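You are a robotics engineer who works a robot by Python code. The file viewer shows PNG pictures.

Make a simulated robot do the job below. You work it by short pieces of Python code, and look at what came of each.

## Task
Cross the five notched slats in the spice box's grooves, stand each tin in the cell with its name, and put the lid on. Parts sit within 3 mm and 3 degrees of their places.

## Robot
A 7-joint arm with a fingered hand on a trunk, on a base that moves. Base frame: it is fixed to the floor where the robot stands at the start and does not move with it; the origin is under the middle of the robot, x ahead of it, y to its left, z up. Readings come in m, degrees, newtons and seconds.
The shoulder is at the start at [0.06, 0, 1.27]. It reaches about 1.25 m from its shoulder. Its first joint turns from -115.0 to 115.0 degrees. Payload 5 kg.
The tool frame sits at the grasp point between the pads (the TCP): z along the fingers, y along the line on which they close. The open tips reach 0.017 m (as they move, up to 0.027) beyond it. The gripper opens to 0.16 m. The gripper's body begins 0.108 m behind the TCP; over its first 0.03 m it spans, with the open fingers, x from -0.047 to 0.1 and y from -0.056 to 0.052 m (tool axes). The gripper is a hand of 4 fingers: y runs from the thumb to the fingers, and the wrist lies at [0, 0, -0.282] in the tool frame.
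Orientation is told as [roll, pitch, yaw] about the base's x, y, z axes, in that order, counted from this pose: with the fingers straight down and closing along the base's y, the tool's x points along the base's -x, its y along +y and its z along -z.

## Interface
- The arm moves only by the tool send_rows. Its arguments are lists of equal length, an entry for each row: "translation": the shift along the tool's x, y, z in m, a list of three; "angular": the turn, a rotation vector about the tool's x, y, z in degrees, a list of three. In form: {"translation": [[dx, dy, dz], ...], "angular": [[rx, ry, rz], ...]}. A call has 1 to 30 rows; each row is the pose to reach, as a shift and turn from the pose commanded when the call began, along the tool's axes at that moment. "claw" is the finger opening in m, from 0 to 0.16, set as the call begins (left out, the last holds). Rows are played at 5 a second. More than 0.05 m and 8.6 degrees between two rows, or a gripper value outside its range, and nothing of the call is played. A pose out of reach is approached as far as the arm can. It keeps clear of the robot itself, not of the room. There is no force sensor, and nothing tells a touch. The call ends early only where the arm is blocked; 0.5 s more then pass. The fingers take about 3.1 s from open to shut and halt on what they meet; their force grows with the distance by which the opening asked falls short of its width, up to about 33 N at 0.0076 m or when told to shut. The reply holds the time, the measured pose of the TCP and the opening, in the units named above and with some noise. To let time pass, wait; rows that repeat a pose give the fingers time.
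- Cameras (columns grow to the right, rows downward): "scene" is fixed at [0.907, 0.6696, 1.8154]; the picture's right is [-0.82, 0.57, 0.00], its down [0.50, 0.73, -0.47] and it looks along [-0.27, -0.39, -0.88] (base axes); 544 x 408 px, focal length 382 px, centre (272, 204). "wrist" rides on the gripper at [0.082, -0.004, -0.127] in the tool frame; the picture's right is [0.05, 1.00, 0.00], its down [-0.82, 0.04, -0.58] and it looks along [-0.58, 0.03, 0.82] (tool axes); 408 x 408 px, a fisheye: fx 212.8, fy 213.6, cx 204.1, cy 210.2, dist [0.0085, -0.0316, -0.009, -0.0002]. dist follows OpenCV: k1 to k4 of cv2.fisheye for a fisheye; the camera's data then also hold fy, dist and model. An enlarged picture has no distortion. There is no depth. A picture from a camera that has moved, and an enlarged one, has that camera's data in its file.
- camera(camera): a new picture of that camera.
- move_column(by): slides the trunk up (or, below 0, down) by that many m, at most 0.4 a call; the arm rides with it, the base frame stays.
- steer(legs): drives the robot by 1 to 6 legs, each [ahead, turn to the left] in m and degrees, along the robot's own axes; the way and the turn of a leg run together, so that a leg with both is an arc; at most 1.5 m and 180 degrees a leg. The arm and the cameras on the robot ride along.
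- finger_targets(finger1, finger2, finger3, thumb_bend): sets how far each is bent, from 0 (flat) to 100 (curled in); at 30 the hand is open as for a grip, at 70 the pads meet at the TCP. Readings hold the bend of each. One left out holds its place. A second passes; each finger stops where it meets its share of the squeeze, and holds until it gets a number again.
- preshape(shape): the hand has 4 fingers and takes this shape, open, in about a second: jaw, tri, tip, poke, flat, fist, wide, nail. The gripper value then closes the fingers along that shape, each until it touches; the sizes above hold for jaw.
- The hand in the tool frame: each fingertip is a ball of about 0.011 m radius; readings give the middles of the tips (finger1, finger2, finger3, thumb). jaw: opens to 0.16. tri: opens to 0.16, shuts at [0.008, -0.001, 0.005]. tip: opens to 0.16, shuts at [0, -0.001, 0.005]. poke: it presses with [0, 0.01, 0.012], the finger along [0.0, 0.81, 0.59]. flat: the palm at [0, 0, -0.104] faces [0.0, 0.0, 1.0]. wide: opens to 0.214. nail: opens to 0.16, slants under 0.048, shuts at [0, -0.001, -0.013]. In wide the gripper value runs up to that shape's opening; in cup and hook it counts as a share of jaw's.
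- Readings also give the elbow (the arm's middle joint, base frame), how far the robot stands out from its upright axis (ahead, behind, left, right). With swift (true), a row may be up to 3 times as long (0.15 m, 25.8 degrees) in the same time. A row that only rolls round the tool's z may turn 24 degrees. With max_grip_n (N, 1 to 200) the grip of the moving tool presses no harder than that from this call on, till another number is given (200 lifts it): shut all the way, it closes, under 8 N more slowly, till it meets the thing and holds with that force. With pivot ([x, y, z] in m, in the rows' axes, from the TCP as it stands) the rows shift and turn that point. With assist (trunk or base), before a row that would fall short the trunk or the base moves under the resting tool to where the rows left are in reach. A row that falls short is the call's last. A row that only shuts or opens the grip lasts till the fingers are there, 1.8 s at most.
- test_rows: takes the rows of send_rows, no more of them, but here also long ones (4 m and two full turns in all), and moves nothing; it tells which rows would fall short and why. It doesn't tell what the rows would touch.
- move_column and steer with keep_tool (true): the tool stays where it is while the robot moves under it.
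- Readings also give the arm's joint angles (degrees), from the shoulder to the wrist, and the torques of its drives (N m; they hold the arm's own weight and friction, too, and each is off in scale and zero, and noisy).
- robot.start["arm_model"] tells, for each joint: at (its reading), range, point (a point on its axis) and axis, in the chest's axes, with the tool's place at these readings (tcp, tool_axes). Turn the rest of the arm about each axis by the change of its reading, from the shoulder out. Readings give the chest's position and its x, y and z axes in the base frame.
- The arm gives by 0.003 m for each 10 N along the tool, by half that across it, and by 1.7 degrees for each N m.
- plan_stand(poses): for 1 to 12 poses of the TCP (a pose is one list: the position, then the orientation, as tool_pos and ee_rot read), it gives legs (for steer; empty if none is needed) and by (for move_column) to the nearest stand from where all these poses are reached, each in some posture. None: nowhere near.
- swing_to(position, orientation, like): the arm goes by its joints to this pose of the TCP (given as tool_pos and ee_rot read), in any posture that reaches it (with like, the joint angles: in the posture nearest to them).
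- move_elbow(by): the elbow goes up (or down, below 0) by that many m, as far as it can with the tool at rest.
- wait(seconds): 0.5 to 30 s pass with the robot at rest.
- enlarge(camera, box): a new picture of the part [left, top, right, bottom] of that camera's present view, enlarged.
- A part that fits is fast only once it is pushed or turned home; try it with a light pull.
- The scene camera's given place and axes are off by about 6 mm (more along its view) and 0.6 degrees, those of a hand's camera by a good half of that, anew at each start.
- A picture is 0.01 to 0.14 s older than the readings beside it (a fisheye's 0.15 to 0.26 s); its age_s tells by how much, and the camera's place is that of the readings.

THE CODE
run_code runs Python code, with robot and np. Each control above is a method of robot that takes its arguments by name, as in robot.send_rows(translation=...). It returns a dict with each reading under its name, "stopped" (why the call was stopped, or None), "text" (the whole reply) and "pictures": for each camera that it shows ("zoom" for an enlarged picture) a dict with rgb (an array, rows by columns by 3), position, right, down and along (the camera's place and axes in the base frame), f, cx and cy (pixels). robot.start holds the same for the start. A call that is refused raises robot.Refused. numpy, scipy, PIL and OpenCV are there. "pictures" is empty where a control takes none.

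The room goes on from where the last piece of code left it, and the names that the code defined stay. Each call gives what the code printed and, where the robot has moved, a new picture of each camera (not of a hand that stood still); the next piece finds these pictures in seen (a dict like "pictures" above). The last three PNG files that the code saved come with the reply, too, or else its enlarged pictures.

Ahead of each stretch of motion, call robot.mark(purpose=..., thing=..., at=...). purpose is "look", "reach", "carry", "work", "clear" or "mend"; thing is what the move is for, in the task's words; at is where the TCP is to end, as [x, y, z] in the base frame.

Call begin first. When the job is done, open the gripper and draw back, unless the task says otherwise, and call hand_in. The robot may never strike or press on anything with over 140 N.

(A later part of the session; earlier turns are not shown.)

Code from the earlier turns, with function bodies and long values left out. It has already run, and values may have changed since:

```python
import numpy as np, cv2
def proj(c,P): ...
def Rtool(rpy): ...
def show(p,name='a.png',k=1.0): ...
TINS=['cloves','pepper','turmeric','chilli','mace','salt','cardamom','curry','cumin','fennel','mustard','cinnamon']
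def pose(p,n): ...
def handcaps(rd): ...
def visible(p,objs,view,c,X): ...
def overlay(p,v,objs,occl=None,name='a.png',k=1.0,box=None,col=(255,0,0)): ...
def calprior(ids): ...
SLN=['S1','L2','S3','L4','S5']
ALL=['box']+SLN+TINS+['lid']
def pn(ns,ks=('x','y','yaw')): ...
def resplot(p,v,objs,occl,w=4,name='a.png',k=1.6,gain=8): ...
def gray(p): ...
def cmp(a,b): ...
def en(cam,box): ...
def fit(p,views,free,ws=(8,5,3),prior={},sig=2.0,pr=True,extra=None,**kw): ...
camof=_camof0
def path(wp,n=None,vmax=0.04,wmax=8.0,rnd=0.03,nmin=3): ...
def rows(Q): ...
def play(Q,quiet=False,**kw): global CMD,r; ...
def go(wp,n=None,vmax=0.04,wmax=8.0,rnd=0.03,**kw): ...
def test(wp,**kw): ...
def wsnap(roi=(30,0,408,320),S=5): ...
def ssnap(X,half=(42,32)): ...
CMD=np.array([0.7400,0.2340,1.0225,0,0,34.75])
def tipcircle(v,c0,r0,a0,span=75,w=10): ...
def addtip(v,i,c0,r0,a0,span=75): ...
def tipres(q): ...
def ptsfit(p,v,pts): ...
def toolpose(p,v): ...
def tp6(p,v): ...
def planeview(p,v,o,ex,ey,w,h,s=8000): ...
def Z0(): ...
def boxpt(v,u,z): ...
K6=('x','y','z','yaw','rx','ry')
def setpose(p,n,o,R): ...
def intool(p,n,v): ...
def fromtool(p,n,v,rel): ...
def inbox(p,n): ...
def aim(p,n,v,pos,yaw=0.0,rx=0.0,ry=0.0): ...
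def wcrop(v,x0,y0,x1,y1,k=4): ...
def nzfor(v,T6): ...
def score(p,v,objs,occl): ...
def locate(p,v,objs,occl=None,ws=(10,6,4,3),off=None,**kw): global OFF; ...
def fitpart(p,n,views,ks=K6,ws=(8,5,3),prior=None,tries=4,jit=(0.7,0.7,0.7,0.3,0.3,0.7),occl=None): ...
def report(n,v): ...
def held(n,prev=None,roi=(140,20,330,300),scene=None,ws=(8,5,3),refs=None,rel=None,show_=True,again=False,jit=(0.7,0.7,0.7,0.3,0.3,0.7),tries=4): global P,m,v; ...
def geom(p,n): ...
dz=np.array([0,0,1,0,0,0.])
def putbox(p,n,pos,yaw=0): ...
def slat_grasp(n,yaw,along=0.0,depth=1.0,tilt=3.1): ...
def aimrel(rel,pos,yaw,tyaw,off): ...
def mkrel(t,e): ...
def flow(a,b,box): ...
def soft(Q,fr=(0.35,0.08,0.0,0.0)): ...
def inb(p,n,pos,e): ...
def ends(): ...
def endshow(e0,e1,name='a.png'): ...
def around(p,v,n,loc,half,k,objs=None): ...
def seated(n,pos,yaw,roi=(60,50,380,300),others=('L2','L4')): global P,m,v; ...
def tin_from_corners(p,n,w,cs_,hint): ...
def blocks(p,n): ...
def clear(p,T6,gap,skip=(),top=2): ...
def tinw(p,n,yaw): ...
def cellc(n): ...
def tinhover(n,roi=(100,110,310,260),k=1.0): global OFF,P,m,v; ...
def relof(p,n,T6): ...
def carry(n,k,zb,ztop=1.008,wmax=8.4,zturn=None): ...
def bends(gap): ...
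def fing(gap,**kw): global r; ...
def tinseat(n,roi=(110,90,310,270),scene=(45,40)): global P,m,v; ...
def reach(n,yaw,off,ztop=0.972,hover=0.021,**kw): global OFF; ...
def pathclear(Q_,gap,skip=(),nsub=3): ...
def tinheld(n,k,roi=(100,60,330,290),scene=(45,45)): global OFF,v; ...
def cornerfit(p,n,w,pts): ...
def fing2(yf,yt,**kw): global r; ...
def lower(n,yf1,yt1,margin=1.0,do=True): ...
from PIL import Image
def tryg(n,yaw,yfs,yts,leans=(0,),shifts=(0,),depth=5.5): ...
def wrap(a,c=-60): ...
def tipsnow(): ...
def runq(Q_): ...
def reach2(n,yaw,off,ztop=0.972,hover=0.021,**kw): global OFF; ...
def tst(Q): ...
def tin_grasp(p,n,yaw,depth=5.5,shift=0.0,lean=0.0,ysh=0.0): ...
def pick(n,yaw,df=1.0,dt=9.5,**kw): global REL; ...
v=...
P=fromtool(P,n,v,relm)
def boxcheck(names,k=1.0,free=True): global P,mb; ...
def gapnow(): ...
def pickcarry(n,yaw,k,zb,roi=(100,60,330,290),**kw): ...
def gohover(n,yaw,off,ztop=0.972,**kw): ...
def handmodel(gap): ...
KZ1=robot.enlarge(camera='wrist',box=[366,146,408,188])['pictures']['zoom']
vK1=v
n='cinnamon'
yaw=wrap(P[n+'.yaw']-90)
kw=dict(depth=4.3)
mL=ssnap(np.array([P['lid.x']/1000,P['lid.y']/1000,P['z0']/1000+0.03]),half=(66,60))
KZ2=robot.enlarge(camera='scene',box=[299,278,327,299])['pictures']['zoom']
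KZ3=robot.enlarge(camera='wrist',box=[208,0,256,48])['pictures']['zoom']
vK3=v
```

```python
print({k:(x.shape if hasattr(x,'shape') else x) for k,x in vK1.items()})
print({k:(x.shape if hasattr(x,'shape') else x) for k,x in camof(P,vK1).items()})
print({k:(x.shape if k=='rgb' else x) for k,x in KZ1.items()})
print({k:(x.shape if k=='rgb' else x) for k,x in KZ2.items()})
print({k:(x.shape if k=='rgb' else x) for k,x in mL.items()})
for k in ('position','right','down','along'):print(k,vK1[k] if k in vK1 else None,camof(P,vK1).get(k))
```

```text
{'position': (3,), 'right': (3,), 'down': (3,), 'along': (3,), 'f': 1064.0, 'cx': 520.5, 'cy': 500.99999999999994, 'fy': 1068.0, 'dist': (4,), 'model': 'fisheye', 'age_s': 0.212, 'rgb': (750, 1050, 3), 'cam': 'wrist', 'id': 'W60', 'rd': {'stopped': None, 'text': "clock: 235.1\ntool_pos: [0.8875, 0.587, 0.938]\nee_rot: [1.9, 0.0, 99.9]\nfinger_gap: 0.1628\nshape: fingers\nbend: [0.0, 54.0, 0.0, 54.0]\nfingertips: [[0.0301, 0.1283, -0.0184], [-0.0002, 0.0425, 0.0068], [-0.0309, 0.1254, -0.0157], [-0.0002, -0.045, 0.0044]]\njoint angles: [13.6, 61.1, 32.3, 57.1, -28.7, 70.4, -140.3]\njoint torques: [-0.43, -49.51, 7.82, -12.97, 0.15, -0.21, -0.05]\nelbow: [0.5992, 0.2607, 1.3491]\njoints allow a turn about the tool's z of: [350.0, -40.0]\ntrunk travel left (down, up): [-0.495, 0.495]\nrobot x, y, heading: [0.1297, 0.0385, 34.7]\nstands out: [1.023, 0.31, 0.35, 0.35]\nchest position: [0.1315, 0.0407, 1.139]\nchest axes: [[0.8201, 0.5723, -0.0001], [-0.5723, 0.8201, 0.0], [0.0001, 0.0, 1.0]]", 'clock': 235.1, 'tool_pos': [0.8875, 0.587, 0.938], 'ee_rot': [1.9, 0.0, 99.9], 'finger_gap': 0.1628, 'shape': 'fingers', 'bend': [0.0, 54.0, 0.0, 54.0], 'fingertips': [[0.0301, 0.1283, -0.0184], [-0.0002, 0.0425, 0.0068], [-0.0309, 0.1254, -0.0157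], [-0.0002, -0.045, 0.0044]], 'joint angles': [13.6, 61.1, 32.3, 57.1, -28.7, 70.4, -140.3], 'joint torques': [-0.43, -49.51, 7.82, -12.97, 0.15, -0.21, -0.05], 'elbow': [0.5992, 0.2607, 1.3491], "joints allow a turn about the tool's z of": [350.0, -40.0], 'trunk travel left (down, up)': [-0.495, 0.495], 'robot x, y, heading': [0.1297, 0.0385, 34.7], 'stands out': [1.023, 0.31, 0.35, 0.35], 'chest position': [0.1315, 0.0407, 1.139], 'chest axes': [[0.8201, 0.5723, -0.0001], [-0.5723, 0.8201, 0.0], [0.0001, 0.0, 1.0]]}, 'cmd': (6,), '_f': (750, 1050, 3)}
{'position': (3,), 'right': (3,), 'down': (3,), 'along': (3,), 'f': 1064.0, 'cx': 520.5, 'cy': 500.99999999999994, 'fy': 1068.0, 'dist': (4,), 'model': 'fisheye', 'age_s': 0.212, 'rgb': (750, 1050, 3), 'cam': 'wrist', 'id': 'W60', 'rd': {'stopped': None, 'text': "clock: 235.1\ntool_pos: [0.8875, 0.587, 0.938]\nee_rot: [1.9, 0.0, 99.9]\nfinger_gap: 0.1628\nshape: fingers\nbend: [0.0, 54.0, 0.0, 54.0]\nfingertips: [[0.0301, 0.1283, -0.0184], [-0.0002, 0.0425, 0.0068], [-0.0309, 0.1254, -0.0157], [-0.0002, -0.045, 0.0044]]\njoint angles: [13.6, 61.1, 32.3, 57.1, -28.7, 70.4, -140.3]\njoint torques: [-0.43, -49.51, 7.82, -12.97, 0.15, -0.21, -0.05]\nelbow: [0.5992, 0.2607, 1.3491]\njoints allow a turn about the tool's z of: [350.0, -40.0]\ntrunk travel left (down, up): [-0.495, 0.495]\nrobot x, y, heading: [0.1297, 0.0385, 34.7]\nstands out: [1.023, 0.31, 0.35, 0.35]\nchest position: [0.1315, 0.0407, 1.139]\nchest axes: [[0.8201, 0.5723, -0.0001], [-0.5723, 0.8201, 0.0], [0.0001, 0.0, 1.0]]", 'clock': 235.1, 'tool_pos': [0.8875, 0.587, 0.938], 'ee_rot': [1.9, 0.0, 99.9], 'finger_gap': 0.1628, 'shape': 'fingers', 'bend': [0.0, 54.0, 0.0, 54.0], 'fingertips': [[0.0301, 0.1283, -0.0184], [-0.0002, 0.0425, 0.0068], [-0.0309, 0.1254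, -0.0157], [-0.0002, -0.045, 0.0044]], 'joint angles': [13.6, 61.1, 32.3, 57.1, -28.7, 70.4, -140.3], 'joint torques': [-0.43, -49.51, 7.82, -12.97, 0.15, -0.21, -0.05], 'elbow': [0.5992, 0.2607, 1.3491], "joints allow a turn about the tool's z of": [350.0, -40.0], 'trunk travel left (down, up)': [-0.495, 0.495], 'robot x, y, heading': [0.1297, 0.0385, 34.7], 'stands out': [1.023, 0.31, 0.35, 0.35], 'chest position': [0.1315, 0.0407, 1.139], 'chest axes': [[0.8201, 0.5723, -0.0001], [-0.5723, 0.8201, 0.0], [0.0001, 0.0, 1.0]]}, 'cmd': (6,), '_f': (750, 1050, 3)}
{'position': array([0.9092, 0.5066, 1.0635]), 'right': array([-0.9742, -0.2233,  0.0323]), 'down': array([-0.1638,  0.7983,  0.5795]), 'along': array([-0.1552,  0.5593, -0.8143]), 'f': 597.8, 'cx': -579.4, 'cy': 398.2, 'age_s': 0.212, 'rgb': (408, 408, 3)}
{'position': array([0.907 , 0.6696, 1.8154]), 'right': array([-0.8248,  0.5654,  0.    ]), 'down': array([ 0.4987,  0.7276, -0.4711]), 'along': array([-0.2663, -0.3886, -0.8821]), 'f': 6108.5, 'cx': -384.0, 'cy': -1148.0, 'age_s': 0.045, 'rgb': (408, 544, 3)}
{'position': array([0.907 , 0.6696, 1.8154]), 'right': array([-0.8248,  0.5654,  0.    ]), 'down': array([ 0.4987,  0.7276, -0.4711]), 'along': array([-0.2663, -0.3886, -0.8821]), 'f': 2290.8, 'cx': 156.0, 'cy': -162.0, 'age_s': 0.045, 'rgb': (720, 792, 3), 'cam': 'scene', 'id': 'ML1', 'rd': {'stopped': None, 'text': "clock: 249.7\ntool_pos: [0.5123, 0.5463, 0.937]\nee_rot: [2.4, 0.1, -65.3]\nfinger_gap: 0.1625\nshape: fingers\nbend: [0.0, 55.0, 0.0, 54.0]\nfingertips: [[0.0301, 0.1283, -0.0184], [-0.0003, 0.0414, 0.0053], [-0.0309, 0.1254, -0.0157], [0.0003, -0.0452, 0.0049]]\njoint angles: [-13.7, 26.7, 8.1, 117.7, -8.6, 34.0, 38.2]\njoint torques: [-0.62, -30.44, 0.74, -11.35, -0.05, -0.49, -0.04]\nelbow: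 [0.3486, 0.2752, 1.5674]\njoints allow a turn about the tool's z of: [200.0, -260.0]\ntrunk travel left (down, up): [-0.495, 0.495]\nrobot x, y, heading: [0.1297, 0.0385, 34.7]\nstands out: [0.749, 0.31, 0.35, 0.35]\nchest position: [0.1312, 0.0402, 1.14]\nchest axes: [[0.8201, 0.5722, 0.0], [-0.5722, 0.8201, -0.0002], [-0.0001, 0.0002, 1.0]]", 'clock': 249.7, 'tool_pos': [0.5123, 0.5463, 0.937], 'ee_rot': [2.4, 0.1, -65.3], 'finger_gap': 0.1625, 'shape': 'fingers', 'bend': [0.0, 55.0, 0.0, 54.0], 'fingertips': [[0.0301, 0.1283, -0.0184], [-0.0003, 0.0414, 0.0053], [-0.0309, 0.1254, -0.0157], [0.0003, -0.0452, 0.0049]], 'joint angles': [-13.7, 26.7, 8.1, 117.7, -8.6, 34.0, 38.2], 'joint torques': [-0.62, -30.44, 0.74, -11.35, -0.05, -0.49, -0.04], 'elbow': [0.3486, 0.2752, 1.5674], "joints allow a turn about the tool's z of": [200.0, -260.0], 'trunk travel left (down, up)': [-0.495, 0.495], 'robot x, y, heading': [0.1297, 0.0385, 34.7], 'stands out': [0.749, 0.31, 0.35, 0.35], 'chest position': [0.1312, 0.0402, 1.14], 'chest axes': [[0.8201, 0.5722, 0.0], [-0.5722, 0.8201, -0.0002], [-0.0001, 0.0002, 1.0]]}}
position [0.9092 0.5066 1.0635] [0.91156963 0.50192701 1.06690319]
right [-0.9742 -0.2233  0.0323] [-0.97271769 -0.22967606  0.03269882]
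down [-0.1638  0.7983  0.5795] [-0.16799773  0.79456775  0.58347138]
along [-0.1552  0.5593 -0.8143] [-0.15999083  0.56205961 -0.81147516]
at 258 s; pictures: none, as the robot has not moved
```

```python
import cv2
from scipy.optimize import least_squares
def zc(Z,vv):
    c=camof(P,vv);d={k:Z[k] for k in ('f','cx','cy')};d.update({k:c[k] for k in ('position','right','down','along')});d['rgb']=Z['rgb'];return d
ZS=[zc(KZ1,vK1),zc(KZ2,mL),zc(KZ3,vK3)]
def pj(c,X):
    D=X-c['position'];z=D@c['along'];return np.stack([c['cx']+c['f']*(D@c['right'])/z,c['cy']+c['f']*(D@c['down'])/z],-1)
cons=[]
for c in ZS:
    a=c['rgb'].astype(int);msk=((a[...,0]-a[...,2]>25)&(a[...,1]-a[...,2]>18)).astype(np.uint8)
    nl,lab,st,ce=cv2.connectedComponentsWithStats(msk);i=1+np.argmin([np.hypot(*(ce[j]-np.array(a.shape[1::-1])/2))+(1e4 if st[j,4]<2000 else 0) for j in range(1,nl)])
    cn=max(cv2.findContours((lab==i).astype(np.uint8),cv2.RETR_EXTERNAL,cv2.CHAIN_APPROX_NONE)[0],key=len)[:,0].astype(float)+0.5;cons.append(cn[::4])
th=np.linspace(0,2*np.pi,48,endpoint=False)
def ring(x,y,z,rr):return np.c_[x+rr*np.cos(th),y+rr*np.sin(th),np.full(48,z+P['z0'])]/1000
def hulls(x,c):
    X,Y,rh,z1,z2,hd,rs,z0=x
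    head=np.vstack([ring(X,Y,z1,rh),ring(X,Y,z2,rh)]+[ring(X,Y,z2+hd*(1-s*s),rh*s) for s in (0.9,0.75,0.5,0.25)])
    stem=np.vstack([ring(X,Y,z0,rs),ring(X,Y,z1,rs)])
    return [cv2.convexHull(pj(c,h).astype(np.float32)) for h in (head,stem)]
def f(x):
    out=[]
    for c,cn in zip(ZS,cons):
        H=hulls(x,c);out+=[max(cv2.pointPolygonTest(h,(float(p[0]),float(p[1])),True) for h in H) for p in cn]
    return np.array(out)
s=least_squares(f,[675.6,510.4,13,42,49,3,8,27],diff_step=1e-4,x_scale=1,loss='soft_l1',f_scale=1.5)
print(dict(zip('X Y rh z1 z2 hd rs z0'.split(),s.x.round(2))),np.sqrt((s.fun**2).mean()))
ims=[]
for c in ZS:
    a=c['rgb'].copy()
    for h in hulls(s.x,c):cv2.polylines(a,[h.round().astype(np.int32)],True,(255,0,0),1)
    ims.append(a)
show(np.hstack(ims));KN=s.x
```

```text
{'X': np.float64(675.64), 'Y': np.float64(510.31), 'rh': np.float64(13.6), 'z1': np.float64(39.79), 'z2': np.float64(49.81), 'hd': np.float64(0.16), 'rs': np.float64(8.57), 'z0': np.float64(25.17)} 2.4671025841807426
at 258 s; pictures: a.png
```

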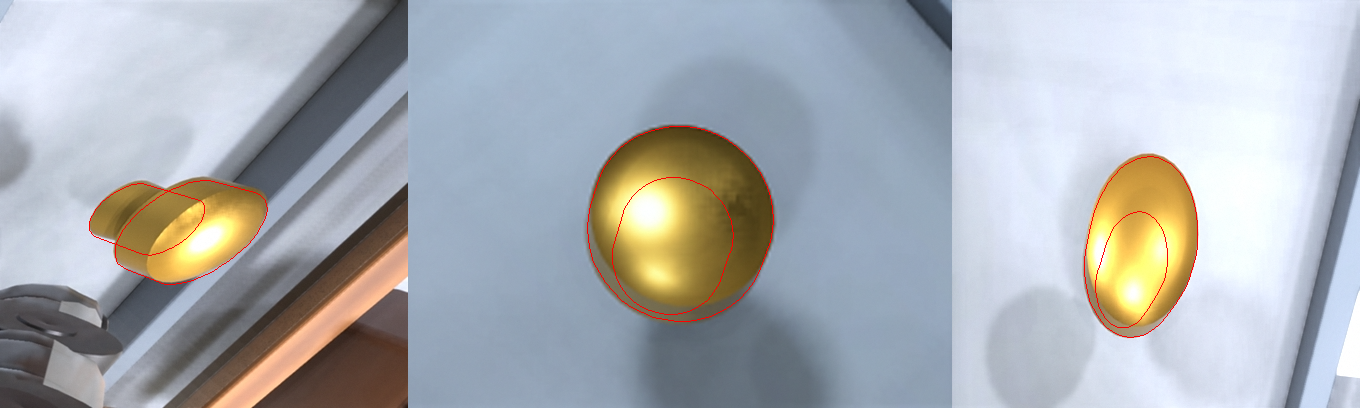

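```python
up=CMD.copy();up[2]=0.992;up[1]+=0.012;up[3]=2.5;up[4]=0
robot.mark(purpose='clear',thing='cinnamon tin',at=up[:3].round(4).tolist())
mid=CMD.copy();mid[2]+=0.016
play([mid,mid+(up-mid)*0.65,up])
robot.mark(purpose='reach',thing='lid',at=[0.678,0.504,0.911])
r=robot.preshape(shape='tri');print({k:r[k] for k in ('clock','shape','finger_gap','bend','fingertips') if k in r})
```

```text
rows 3 t 259.3 stopped None cmd [0.6682, 0.3765, 0.992, 2.5, 0.0, -86.0236] err [0.5, -0.1, 0.0, 0.2, 0.0, 0.2] gap 0.1568
  tips [[0.0301, 0.1283, -0.0184], [-0.0002, 0.0359, 0.007], [-0.0309, 0.1254, -0.0157], [0.0001, -0.0393, 0.0039]] bend [0.0, 57.0, 0.0, 57.0] 
  q [2.6, 21.5, -0.1, 117.0, -1.8, 39.1, 29.4] tau [0.05, -29.06, 0.21, -12.19, 0.06, -0.38, -0.06] trunk [-0.495, 0.495]
{'clock': 260.2, 'shape': 'tri', 'finger_gap': 0.1589, 'bend': [29.0, 32.0, 1.0, 32.0], 'fingertips': [[0.0303, 0.0913, 0.0064], [-0.0006, 0.0862, 0.007], [-0.03, 0.1258, -0.015], [0.0001, -0.0893, 0.0052]]}
at 260 s; pictures: scene, wrist
```

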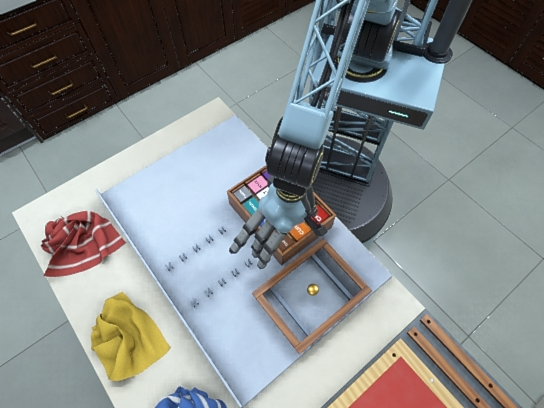

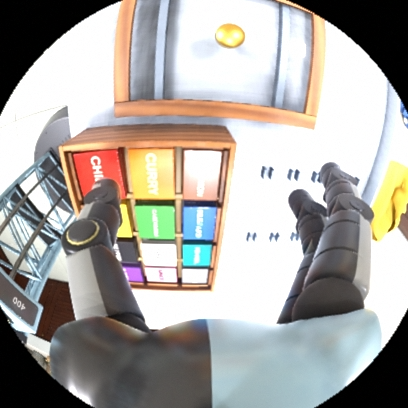

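```python
def knob_grasp(xk=8.0,yk=-1.1,zk=45.3,yaw=-85.85,roll=3.0):
    Rt=Rtool([roll,0,yaw]);X=np.array([KN[0],KN[1],P['z0']+zk])-Rt@np.array([xk,yk,5.6]);return np.r_[X/1000,roll,0,yaw]
OFF=np.array([-0.0027,-0.0022,-0.0003,0.05,0.1,0.25])
G=knob_grasp()-OFF;print(G.round(4))
robot.mark(purpose='reach',thing='lid',at=G[:3].round(4).tolist())
Hv=G+dz*0.028;ab=Hv.copy();ab[2]=0.985
Q_=soft(path([ab,Hv],vmax=0.026,wmax=8,rnd=0.035),fr=(0.3,0.06,0,0));print(len(Q_),tst(Q_))
play(Q_,claw=0.046)
boxcheck(TINS,free=False,k=1.3)
```

```text
[  0.6797   0.5046   0.9119   2.95    -0.1    -86.1   ]
13 every row is in reach
rows 13 t 263.3 stopped None cmd [0.6797, 0.5046, 0.9399, 2.95, -0.1, -86.1] err [-0.5, -0.9, 0.1, 0.1, -0.2, 0.3] gap 0.0459
  tips [[0.0296, 0.0333, 0.0058], [0.0005, 0.0334, 0.0062], [-0.0301, 0.1242, -0.0154], [-0.0006, -0.0361, 0.0043]] bend [59.0, 59.0, 2.0, 58.0] 
  q [-5.9, 32.9, 1.0, 105.3, -4.1, 39.7, 40.5] tau [-0.53, -35.78, 0.25, -12.2, -0.01, -0.45, -0.05] trunk [-0.495, 0.495]
box moved [-0.03, 0.18, -0.05] [('MB916110', 'box', 613, 0.26)]
cloves    standing [ 1.36 -0.  ] yaw -0.03 (111, 0.13)
pepper    standing [-0.37  1.64] yaw -0.08 (136, 0.28)
turmeric  standing [0.08 1.14] yaw 0.38 (60, 0.06)
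Traceback (most recent call last):
  File "code167", line 9, in <module>
    boxcheck(TINS,free=False,k=1.3)
    ~~~~~~~~^^^^^^^^^^^^^^^^^^^^^^^
  File "code140", line 6, in boxcheck
    q=fit(P,[(mb,[n_],ALL)],pn([n_]),ws=(6,4,3),pr=False);a,b=inbox(q,n_);s='%-9s standing %s yaw %.2f %s'%(n_,(a[:2]-cellc(n_)).round(2),b[2],fit.parts[0][2:])
ValueError: need at least one array to concatenate
at 263 s; pictures: scene, wrist, 2699_zoom.png, 2700_zoom.png, 2701_zoom.png
```

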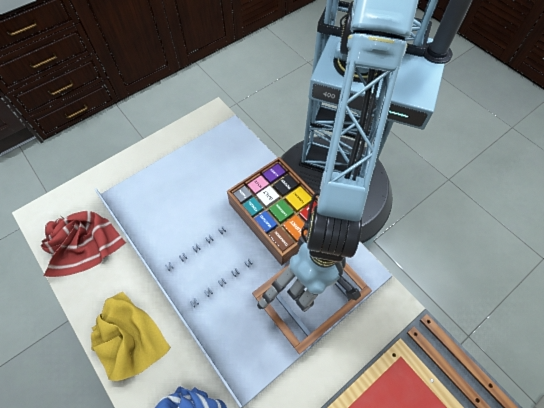

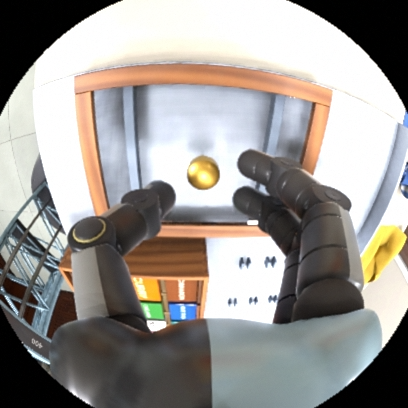

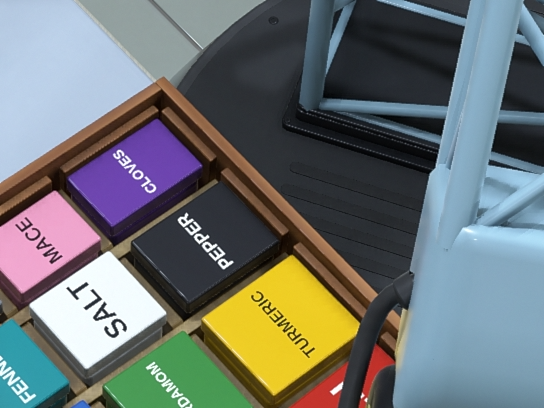

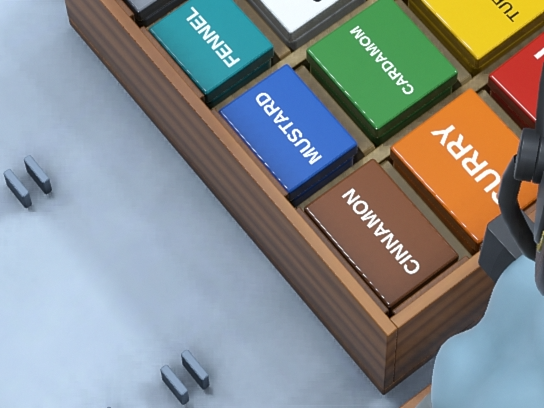

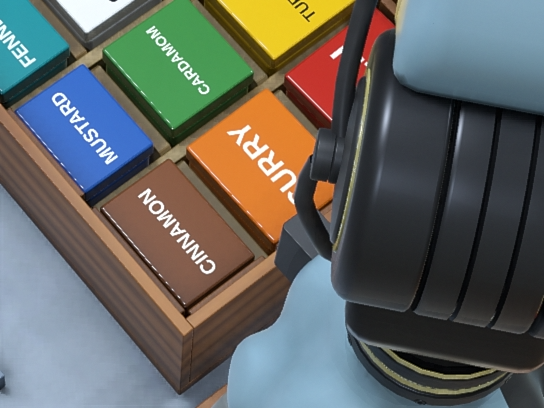

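```python
for n_ in TINS:
    try:
        q=fit(P,[(mb,[n_],ALL)],pn([n_]),ws=(6,4,3),pr=False);a,b=inbox(q,n_);print('%-9s %s yaw %.2f %s'%(n_,(a[:2]-cellc(n_)).round(2),b[2],fit.parts[0][2:]))
    except Exception as e:print(n_,'hidden')
for n_ in SLN: print(n_,[x.round(2) for x in inbox(P,n_)])
overlay(P,mb,ALL,name='c.png',k=1.4)
v=wsnap(roi=(60,55,340,290));P=locate(P,v,['lid','box']);report('lid',v)
a=overlay(P,v,ALL,name=None,k=1.0)
c_=camof(P,v)
for z_,rr in ((KN[3],KN[2]),(KN[4],KN[2])):
    for X in ring(KN[0],KN[1],z_,rr):
        u=proj(c_,X);cv2.circle(a,(int(u[0]),int(u[1])),1,(0,0,255),-1)
show(a)
Tp,TR=toolpose(P,v);print('knob in tool',(TR.T@(np.array([KN[0],KN[1],P['z0']+45.3])-Tp*1000)).round(2))
```

```text
cloves    [ 1.36 -0.  ] yaw -0.03 (111, 0.13)
pepper    [-0.37  1.64] yaw -0.08 (136, 0.28)
turmeric  [0.08 1.14] yaw 0.38 (60, 0.06)
chilli hidden
mace      [-0.32  2.18] yaw 0.71 (114, 0.29)
salt      [ 0.75 -0.75] yaw 0.03 (126, 0.39)
cardamom  [0.43 0.58] yaw -0.50 (130, 0.25)
curry     [1.04 0.46] yaw 0.71 (28, 0.06)
cumin     [-0.73  0.65] yaw -0.06 (86, 0.2)
fennel    [0.5  0.05] yaw 0.52 (88, 0.57)
mustard   [1.33 0.41] yaw -0.37 (98, 0.19)
cinnamon  [ 1.5  -0.26] yaw -0.08 (69, 0.1)
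S1 [array([ -0.28, -16.01,   7.93]), array([ 0.03, -0.17, 89.99])]
L2 [array([35.73,  0.6 ,  8.02]), array([-0.  ,  0.03,  0.  ])]
S3 [array([ 0.15, 43.97,  7.86]), array([ 0.06, -0.1 , 90.29])]
L4 [array([-20.07,   0.33,   8.02]), array([ 0.  , -0.1 , -0.01])]
S5 [array([ -0.49, -67.56,   8.06]), array([-0.02, -0.14, 90.34])]
W67 noise [0.01, -0.03, -0.02, -2.51, -0.98, 0.1] sd [0.06, 0.07, 0.04, 0.12, 0.1, 0.08] [('lid', 168, 0.35), ('box', 70, 0.32)] off [-3.2  -1.28 -0.53  0.14 -0.18  0.3 ]
in box [79.64, 224.24, 20.21] [0.0, 0.0, 90.03]
in tool [7.41, -3.52, 58.37] [3.09, 0.28, 0.06]
knob in tool [ 7.21 -2.16 33.32]
at 263 s; pictures: c.png, a.png
```

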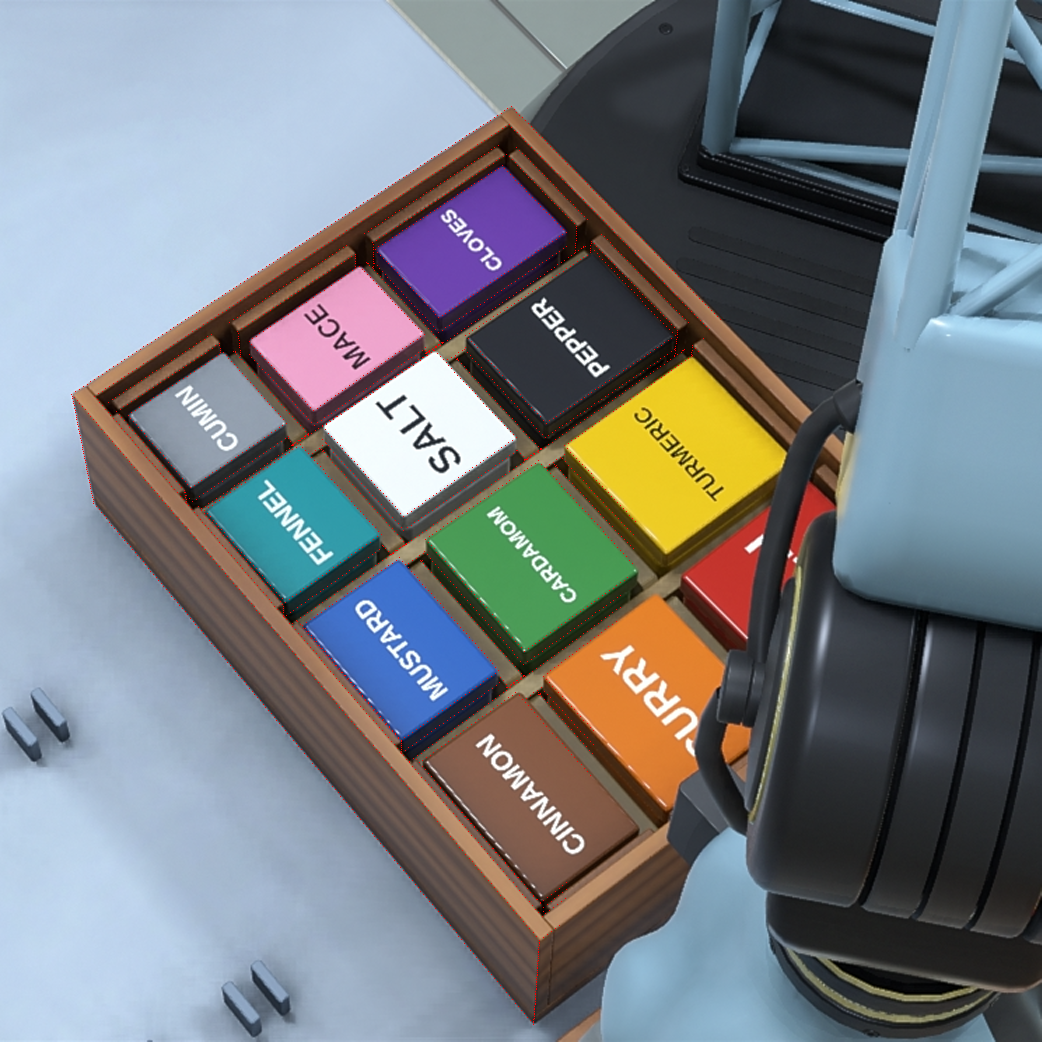

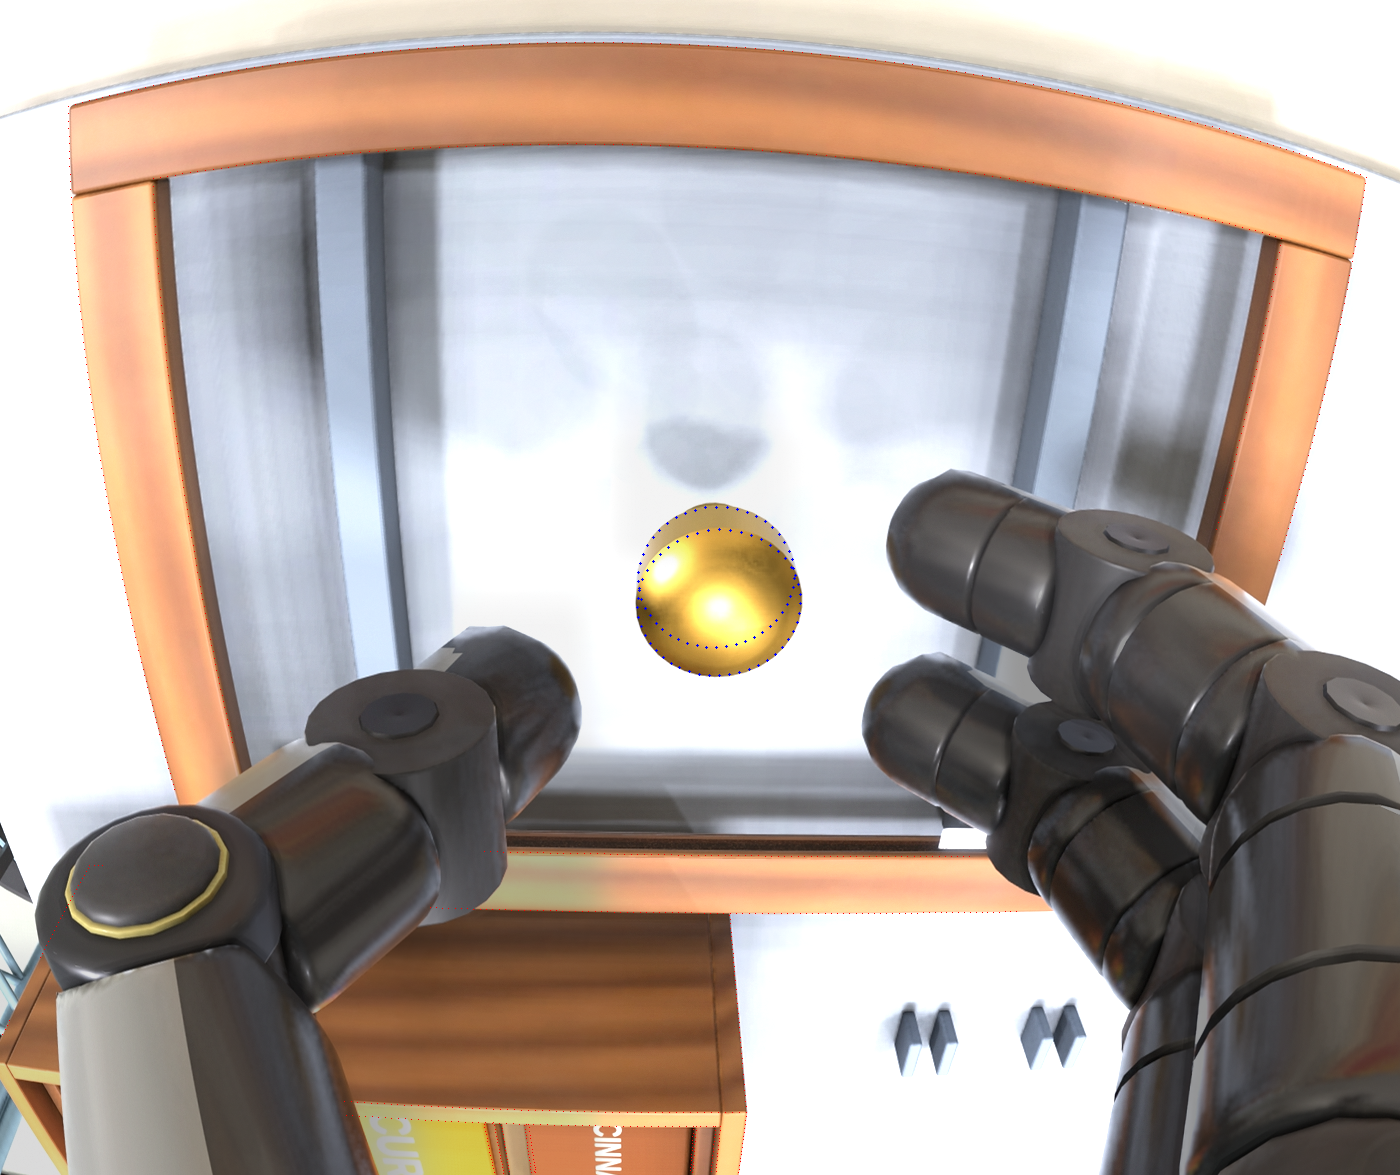

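```python
Gt=knob_grasp(xk=11.5,yk=-1.1,zk=45.0,roll=4.5);G=Gt-OFF*[1,1,0.7,0.5,0.5,1];print(G.round(4))
robot.mark(purpose='reach',thing='lid',at=G[:3].round(4).tolist())
d=CMD[2]-G[2];S=CMD.copy()
Q_=[G+dz*d*0.8+(S-G-dz*d)*0.45,G+dz*d*0.52+(S-G-dz*d)*0.08,G+dz*d*0.25,G+dz*d*0.06,G]
play(Q_,quiet=True)
play([G],claw=0.0,max_grip_n=20)
RELL=relof(P,'lid',Gt)
v=wsnap(roi=(60,55,340,290));P=locate(P,v,['box','lid']);report('lid',v)
m=ssnap(np.array([P['lid.x']/1000,P['lid.y']/1000,P['z0']/1000+0.03]),half=(66,60));m['id']='ML2'
q=fit(P,[(m,['lid'],ALL)],pn(['lid']),ws=(6,4,3),pr=False);print('lid moved',[round(q['lid.'+k]-P['lid.'+k],2) for k in ('x','y','yaw')],fit.parts)
overlay(P,v,ALL,name='a.png',k=1.0)
```

```text
[  0.6803   0.5002   0.9117   4.4296   0.0895 -86.1497]
rows 5 t 264.4 stopped None cmd [0.6803, 0.5002, 0.9117, 4.4296, 0.0895, -86.1497] err [-0.8, 0.3, -1.1, -0.3, -0.1, 0.3] gap 0.0465
rows 1 t 266.3 stopped None cmd [0.6803, 0.5002, 0.9117, 4.4296, 0.0895, -86.1497] err [-0.6, 0.2, -1.6, -0.3, 0.0, 0.3] gap 0.0188
  tips [[0.0299, 0.0139, 0.0053], [0.0006, 0.0195, 0.006], [-0.0301, 0.1242, -0.0154], [-0.0001, -0.0244, 0.0046]] bend [68.0, 66.0, 2.0, 64.0] 
  q [-6.3, 34.6, 0.3, 107.1, -4.7, 35.2, 41.0] tau [-0.44, -35.76, -0.01, -11.66, -0.01, -0.39, -0.09] trunk [-0.495, 0.495]
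W68 noise [0.0, -0.12, -0.11, -0.65, -1.12, 0.37] sd [0.07, 0.08, 0.04, 0.12, 0.08, 0.08] [('box', 28, 0.66), ('lid', 141, 0.4)] off [-2.93 -1.65 -0.05 -0.19 -0.16  0.21]
in box [79.64, 224.24, 20.21] [0.0, 0.0, 90.03]
in tool [12.0, -3.19, 30.62] [4.24, 0.08, -0.08]
lid moved [-0.35, 0.24, -0.04] [('ML2', 'lid', 170, 0.45)]
at 266 s; pictures: scene, wrist, a.png
```

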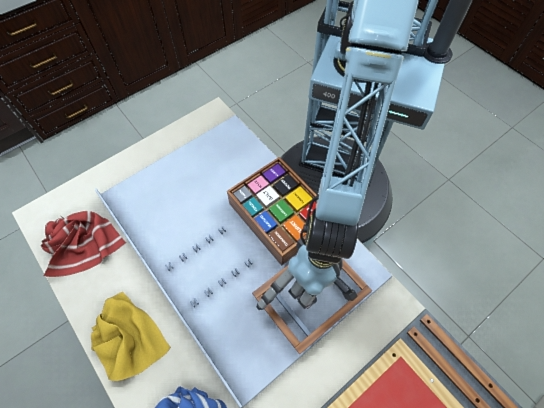

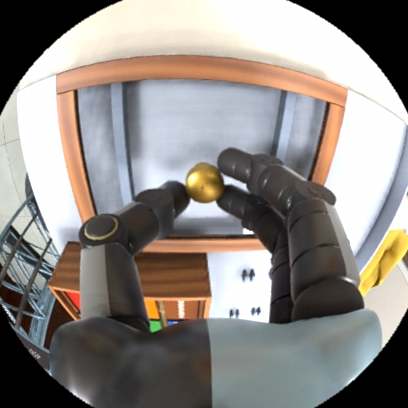

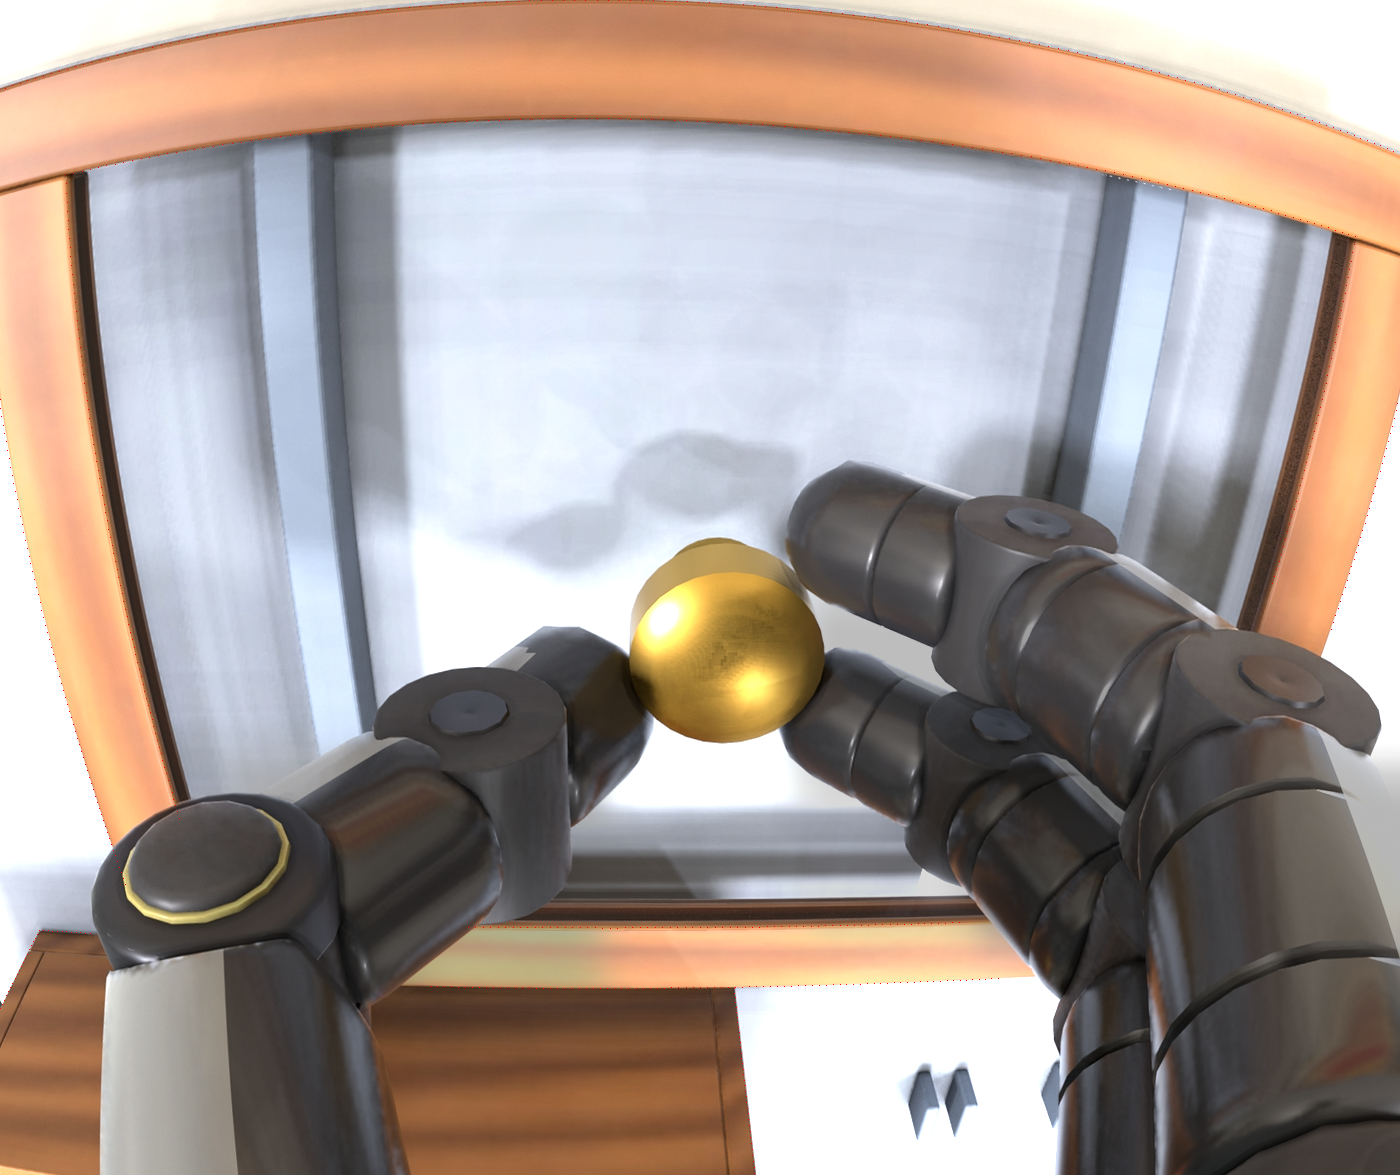

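```python
vpick=v;RELL=intool(P,'lid',v);LID0={k:P.get('lid.'+k,0) for k in K6}
robot.mark(purpose='carry',thing='lid',at=[0.6265,0.2828,0.965])
S=CMD.copy();Q_=[S+dz*0.082*f for f in (0.04,0.16,0.38,0.64,0.85,0.96,1.0,1.0)]
play(Q_)
def lidheld(rel,roi=(50,45,350,290),refs=None):
    global P,v,m
    v=wsnap(roi=roi);P.update(zip([v['id']+'.n%d'%i for i in range(6)],nzfor(v,v['cmd']+OFF)));P=fromtool(P,'lid',v,rel)
    P=locate(P,v,refs or ['box']);P=fromtool(P,'lid',v,rel)
    m=ssnap(pose(P,'lid')[0]/1000,half=(70,66));m['id']='ML%d'%np.random.randint(1e6)
    P=fitpart(P,'lid',[v,m],ws=(16,10,6,4,3),jit=(0.7,0.7,0.7,0.5,1,1),tries=5);report('lid',v)
    overlay(P,v,ALL,name='a.png',k=0.9);overlay(P,m,ALL,name='b.png',k=1.2)
lidheld(RELL)
```

```text
rows 8 t 268.1 stopped None cmd [0.6803, 0.5002, 0.9937, 4.4296, 0.0895, -86.1497] err [-0.6, 0.8, -1.5, -0.2, -0.1, 0.3] gap 0.0164
  tips [[0.0298, 0.0122, 0.0043], [-0.0001, 0.0154, 0.0041], [-0.0296, 0.0951, 0.0035], [0.0002, -0.0213, 0.003]] bend [70.0, 68.0, 27.0, 65.0] 
  q [-6.3, 28.2, 0.4, 105.1, -4.0, 43.5, 40.2] tau [-0.26, -35.55, 0.07, -14.32, 0.0, -0.43, -0.06] trunk [-0.495, 0.495]
W69 noise [0.03, -0.02, -0.02, -1.32, -1.18, -3.1] sd [0.11, 0.11, 0.09, 0.31, 0.32, 0.43] [('box', 130, 0.33)] off [-3.45 -1.04 -2.44 -0.14 -0.16  0.39]
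lid x=675.41(0.08) y=511.10(0.05) z=99.65(0.08) yaw=95.59(0.04) rx=0.21(0.07) ry=0.79(0.08) [('W69', 167, 0.52), ('ML846821', 182, 0.68)]
in box [79.48, 224.97, 99.65] [0.21, 0.79, 91.47]
in tool [12.09, -2.89, 30.81] [4.5, -0.62, -1.4]
at 268 s; pictures: scene, wrist, a.png, b.png
```

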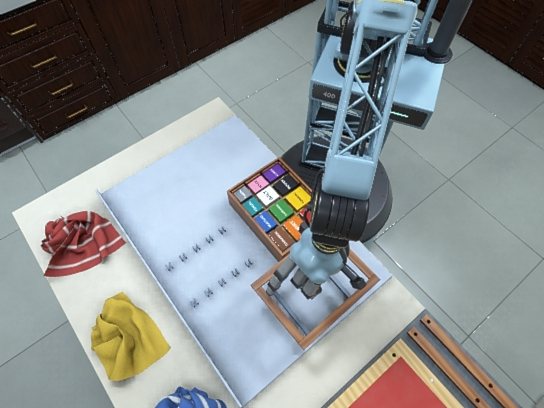

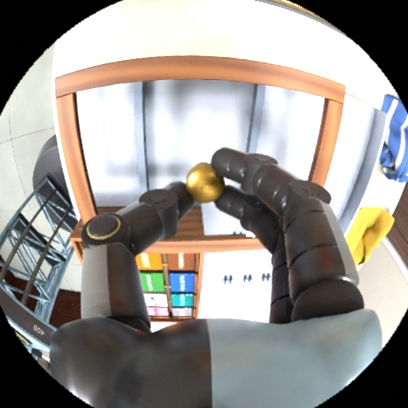

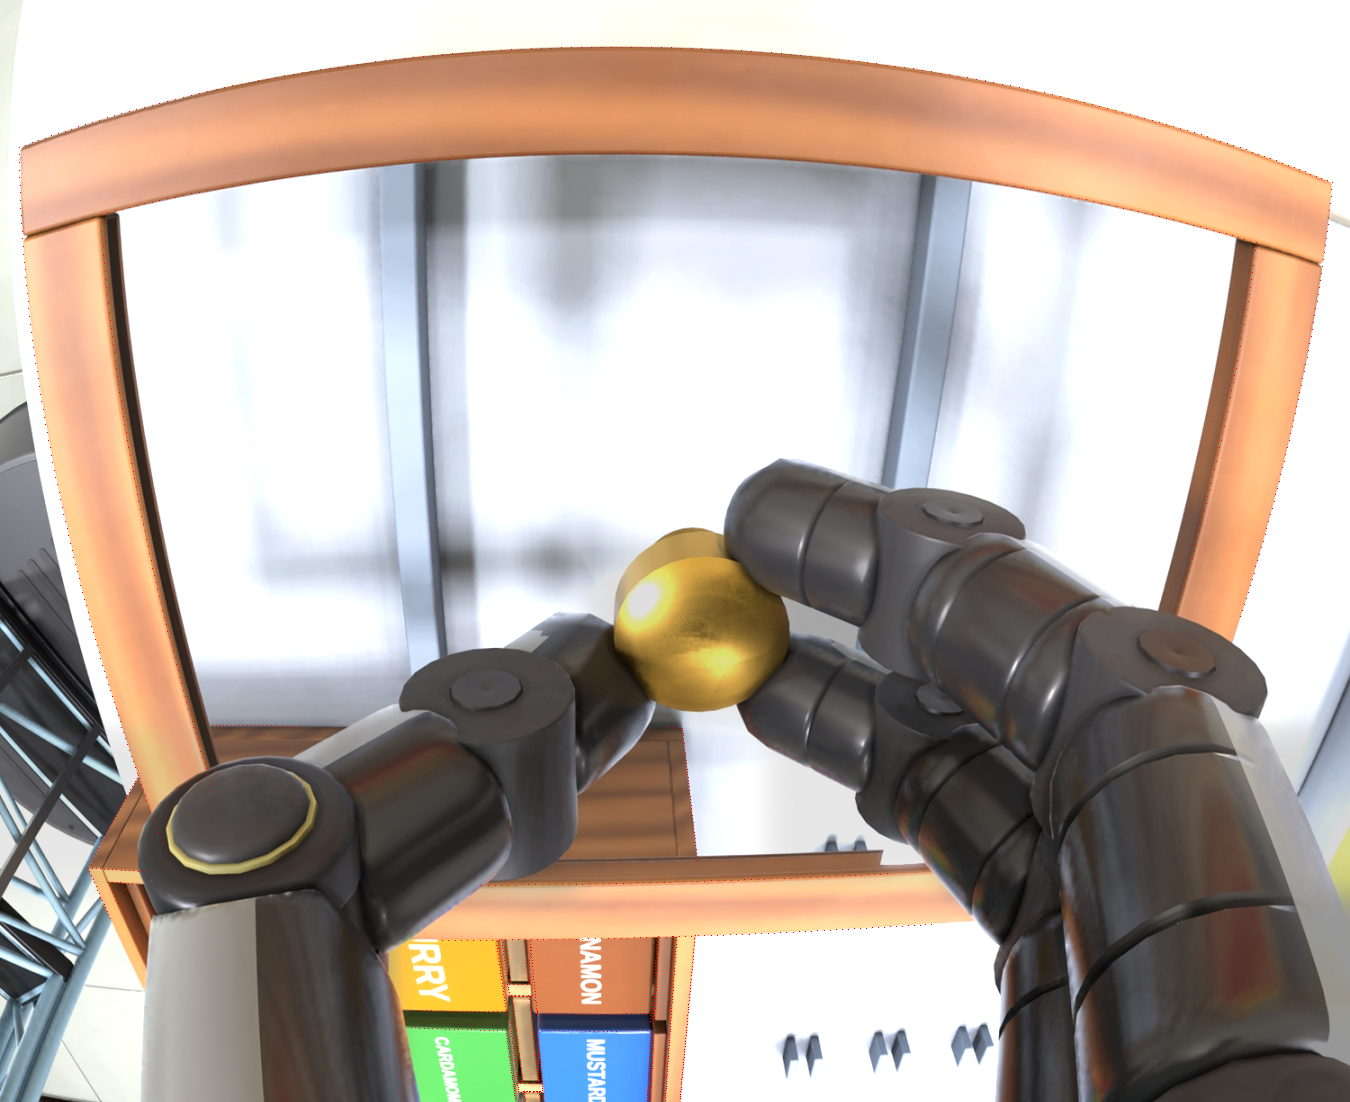

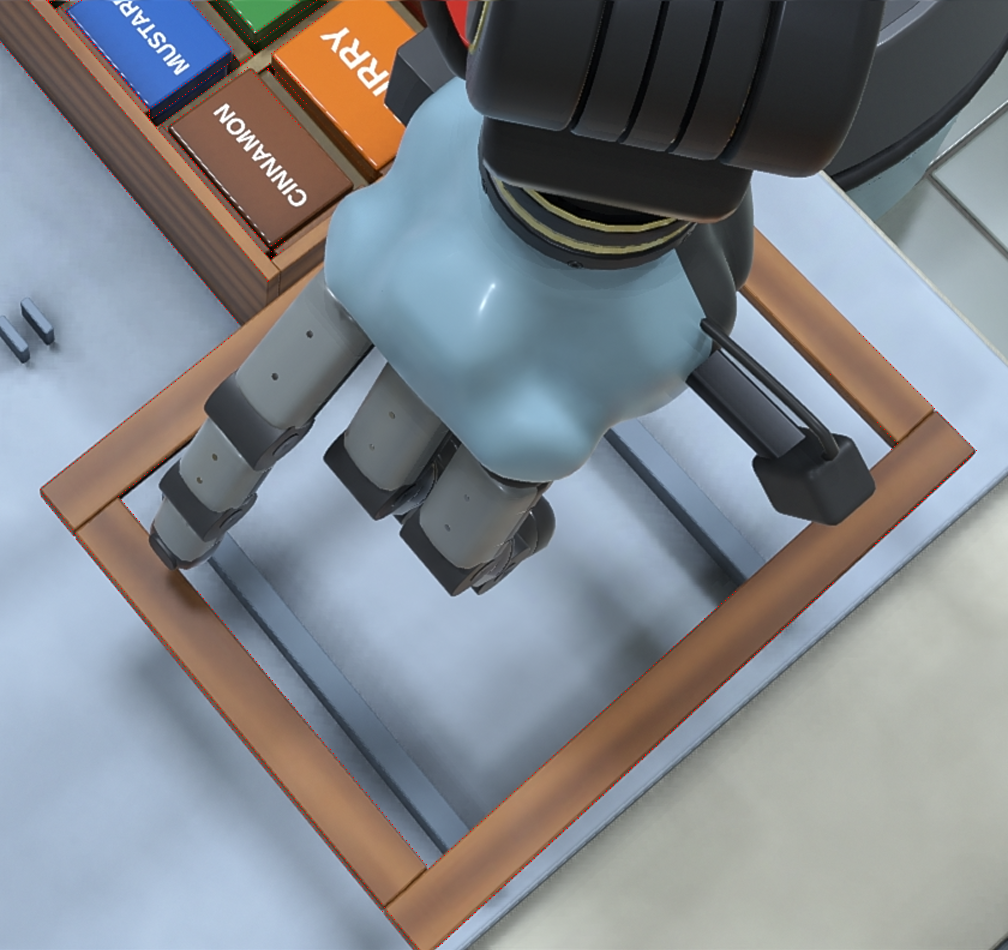

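```python
RELL=intool(P,'lid',v)
OFF=np.array([-0.0018,-0.0024,-0.002,0.0,0.05,0.25])
A=aimrel(RELL,[0,0,89],180,4.0,OFF);print(A.round(4))
robot.mark(purpose='carry',thing='lid',at=(A[:3]-[0,0,0.0157]).round(4).tolist())
S=CMD.copy();N=16;s=np.arange(1,N+1)/N;e=s*s*(3-2*s)
Q_=np.array([S+(A-S)*x for x in e]);ez=np.clip((s-0.7)/0.3,0,1);Q_[:,2]=S[2]+(A[2]-S[2])*ez*ez*(3-2*ez)
Q_=np.vstack([Q_,A]);print(np.abs(np.diff(Q_[:,5])).max())
runq(Q_);lidheld(RELL,roi=(30,60,380,300),refs=['box']+TINS)
```

```text
[0.6265 0.2845 0.9825 4.4854 0.6826 2.5208]
8.269566487455975
rows 17 t 271.8 stopped None cmd [0.6265, 0.2845, 0.9825, 4.4854, 0.6826, 2.5208] err [-0.2, -1.5, -0.3, 0.0, 0.1, -0.0] gap 0.0166
  tips [[0.0297, 0.0112, 0.0054], [-0.0001, 0.0154, 0.0041], [-0.0296, 0.0951, 0.0035], [0.0002, -0.0213, 0.003]] bend [70.0, 68.0, 27.0, 65.0] 
  q [34.7, 17.5, 25.2, 127.5, -5.0, 35.7, -64.2] tau [-0.7, -24.71, 2.1, -12.14, 0.16, -0.24, -0.04] trunk [-0.495, 0.495]
W70 noise [0.06, -0.18, 0.02, -0.14, -2.01, 0.61] sd [0.06, 0.08, 0.03, 0.1, 0.09, 0.11] [('box', 143, 0.92), ('cloves', 28, 0.36), ('pepper', 33, 0.69), ('turmeric', 79, 1.18), ('chilli', 67, 0.42), ('mace', 45, 0.52), ('salt', 70, 1.12), ('cardamom', 68, 0.39), ('curry', 52, 0.86), ('cumin', 23, 0.48), ('fennel', 4, 0.99), ('mustard', 18, 1.1)] off [-0.89 -2.48 -1.59  0.09 -0.06  0.09]
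lid x=612.76(0.06) y=280.84(0.08) z=89.48(0.08) yaw=-176.13(0.05) rx=-0.43(0.07) ry=0.37(0.07) [('W70', 153, 0.61), ('ML169472', 219, 0.52)]
in box [0.44, -0.19, 89.48] [-0.43, 0.37, 179.75]
in tool [12.61, -3.02, 30.71] [4.16, -0.89, -1.34]
at 272 s; pictures: scene, wrist, a.png, b.png
```

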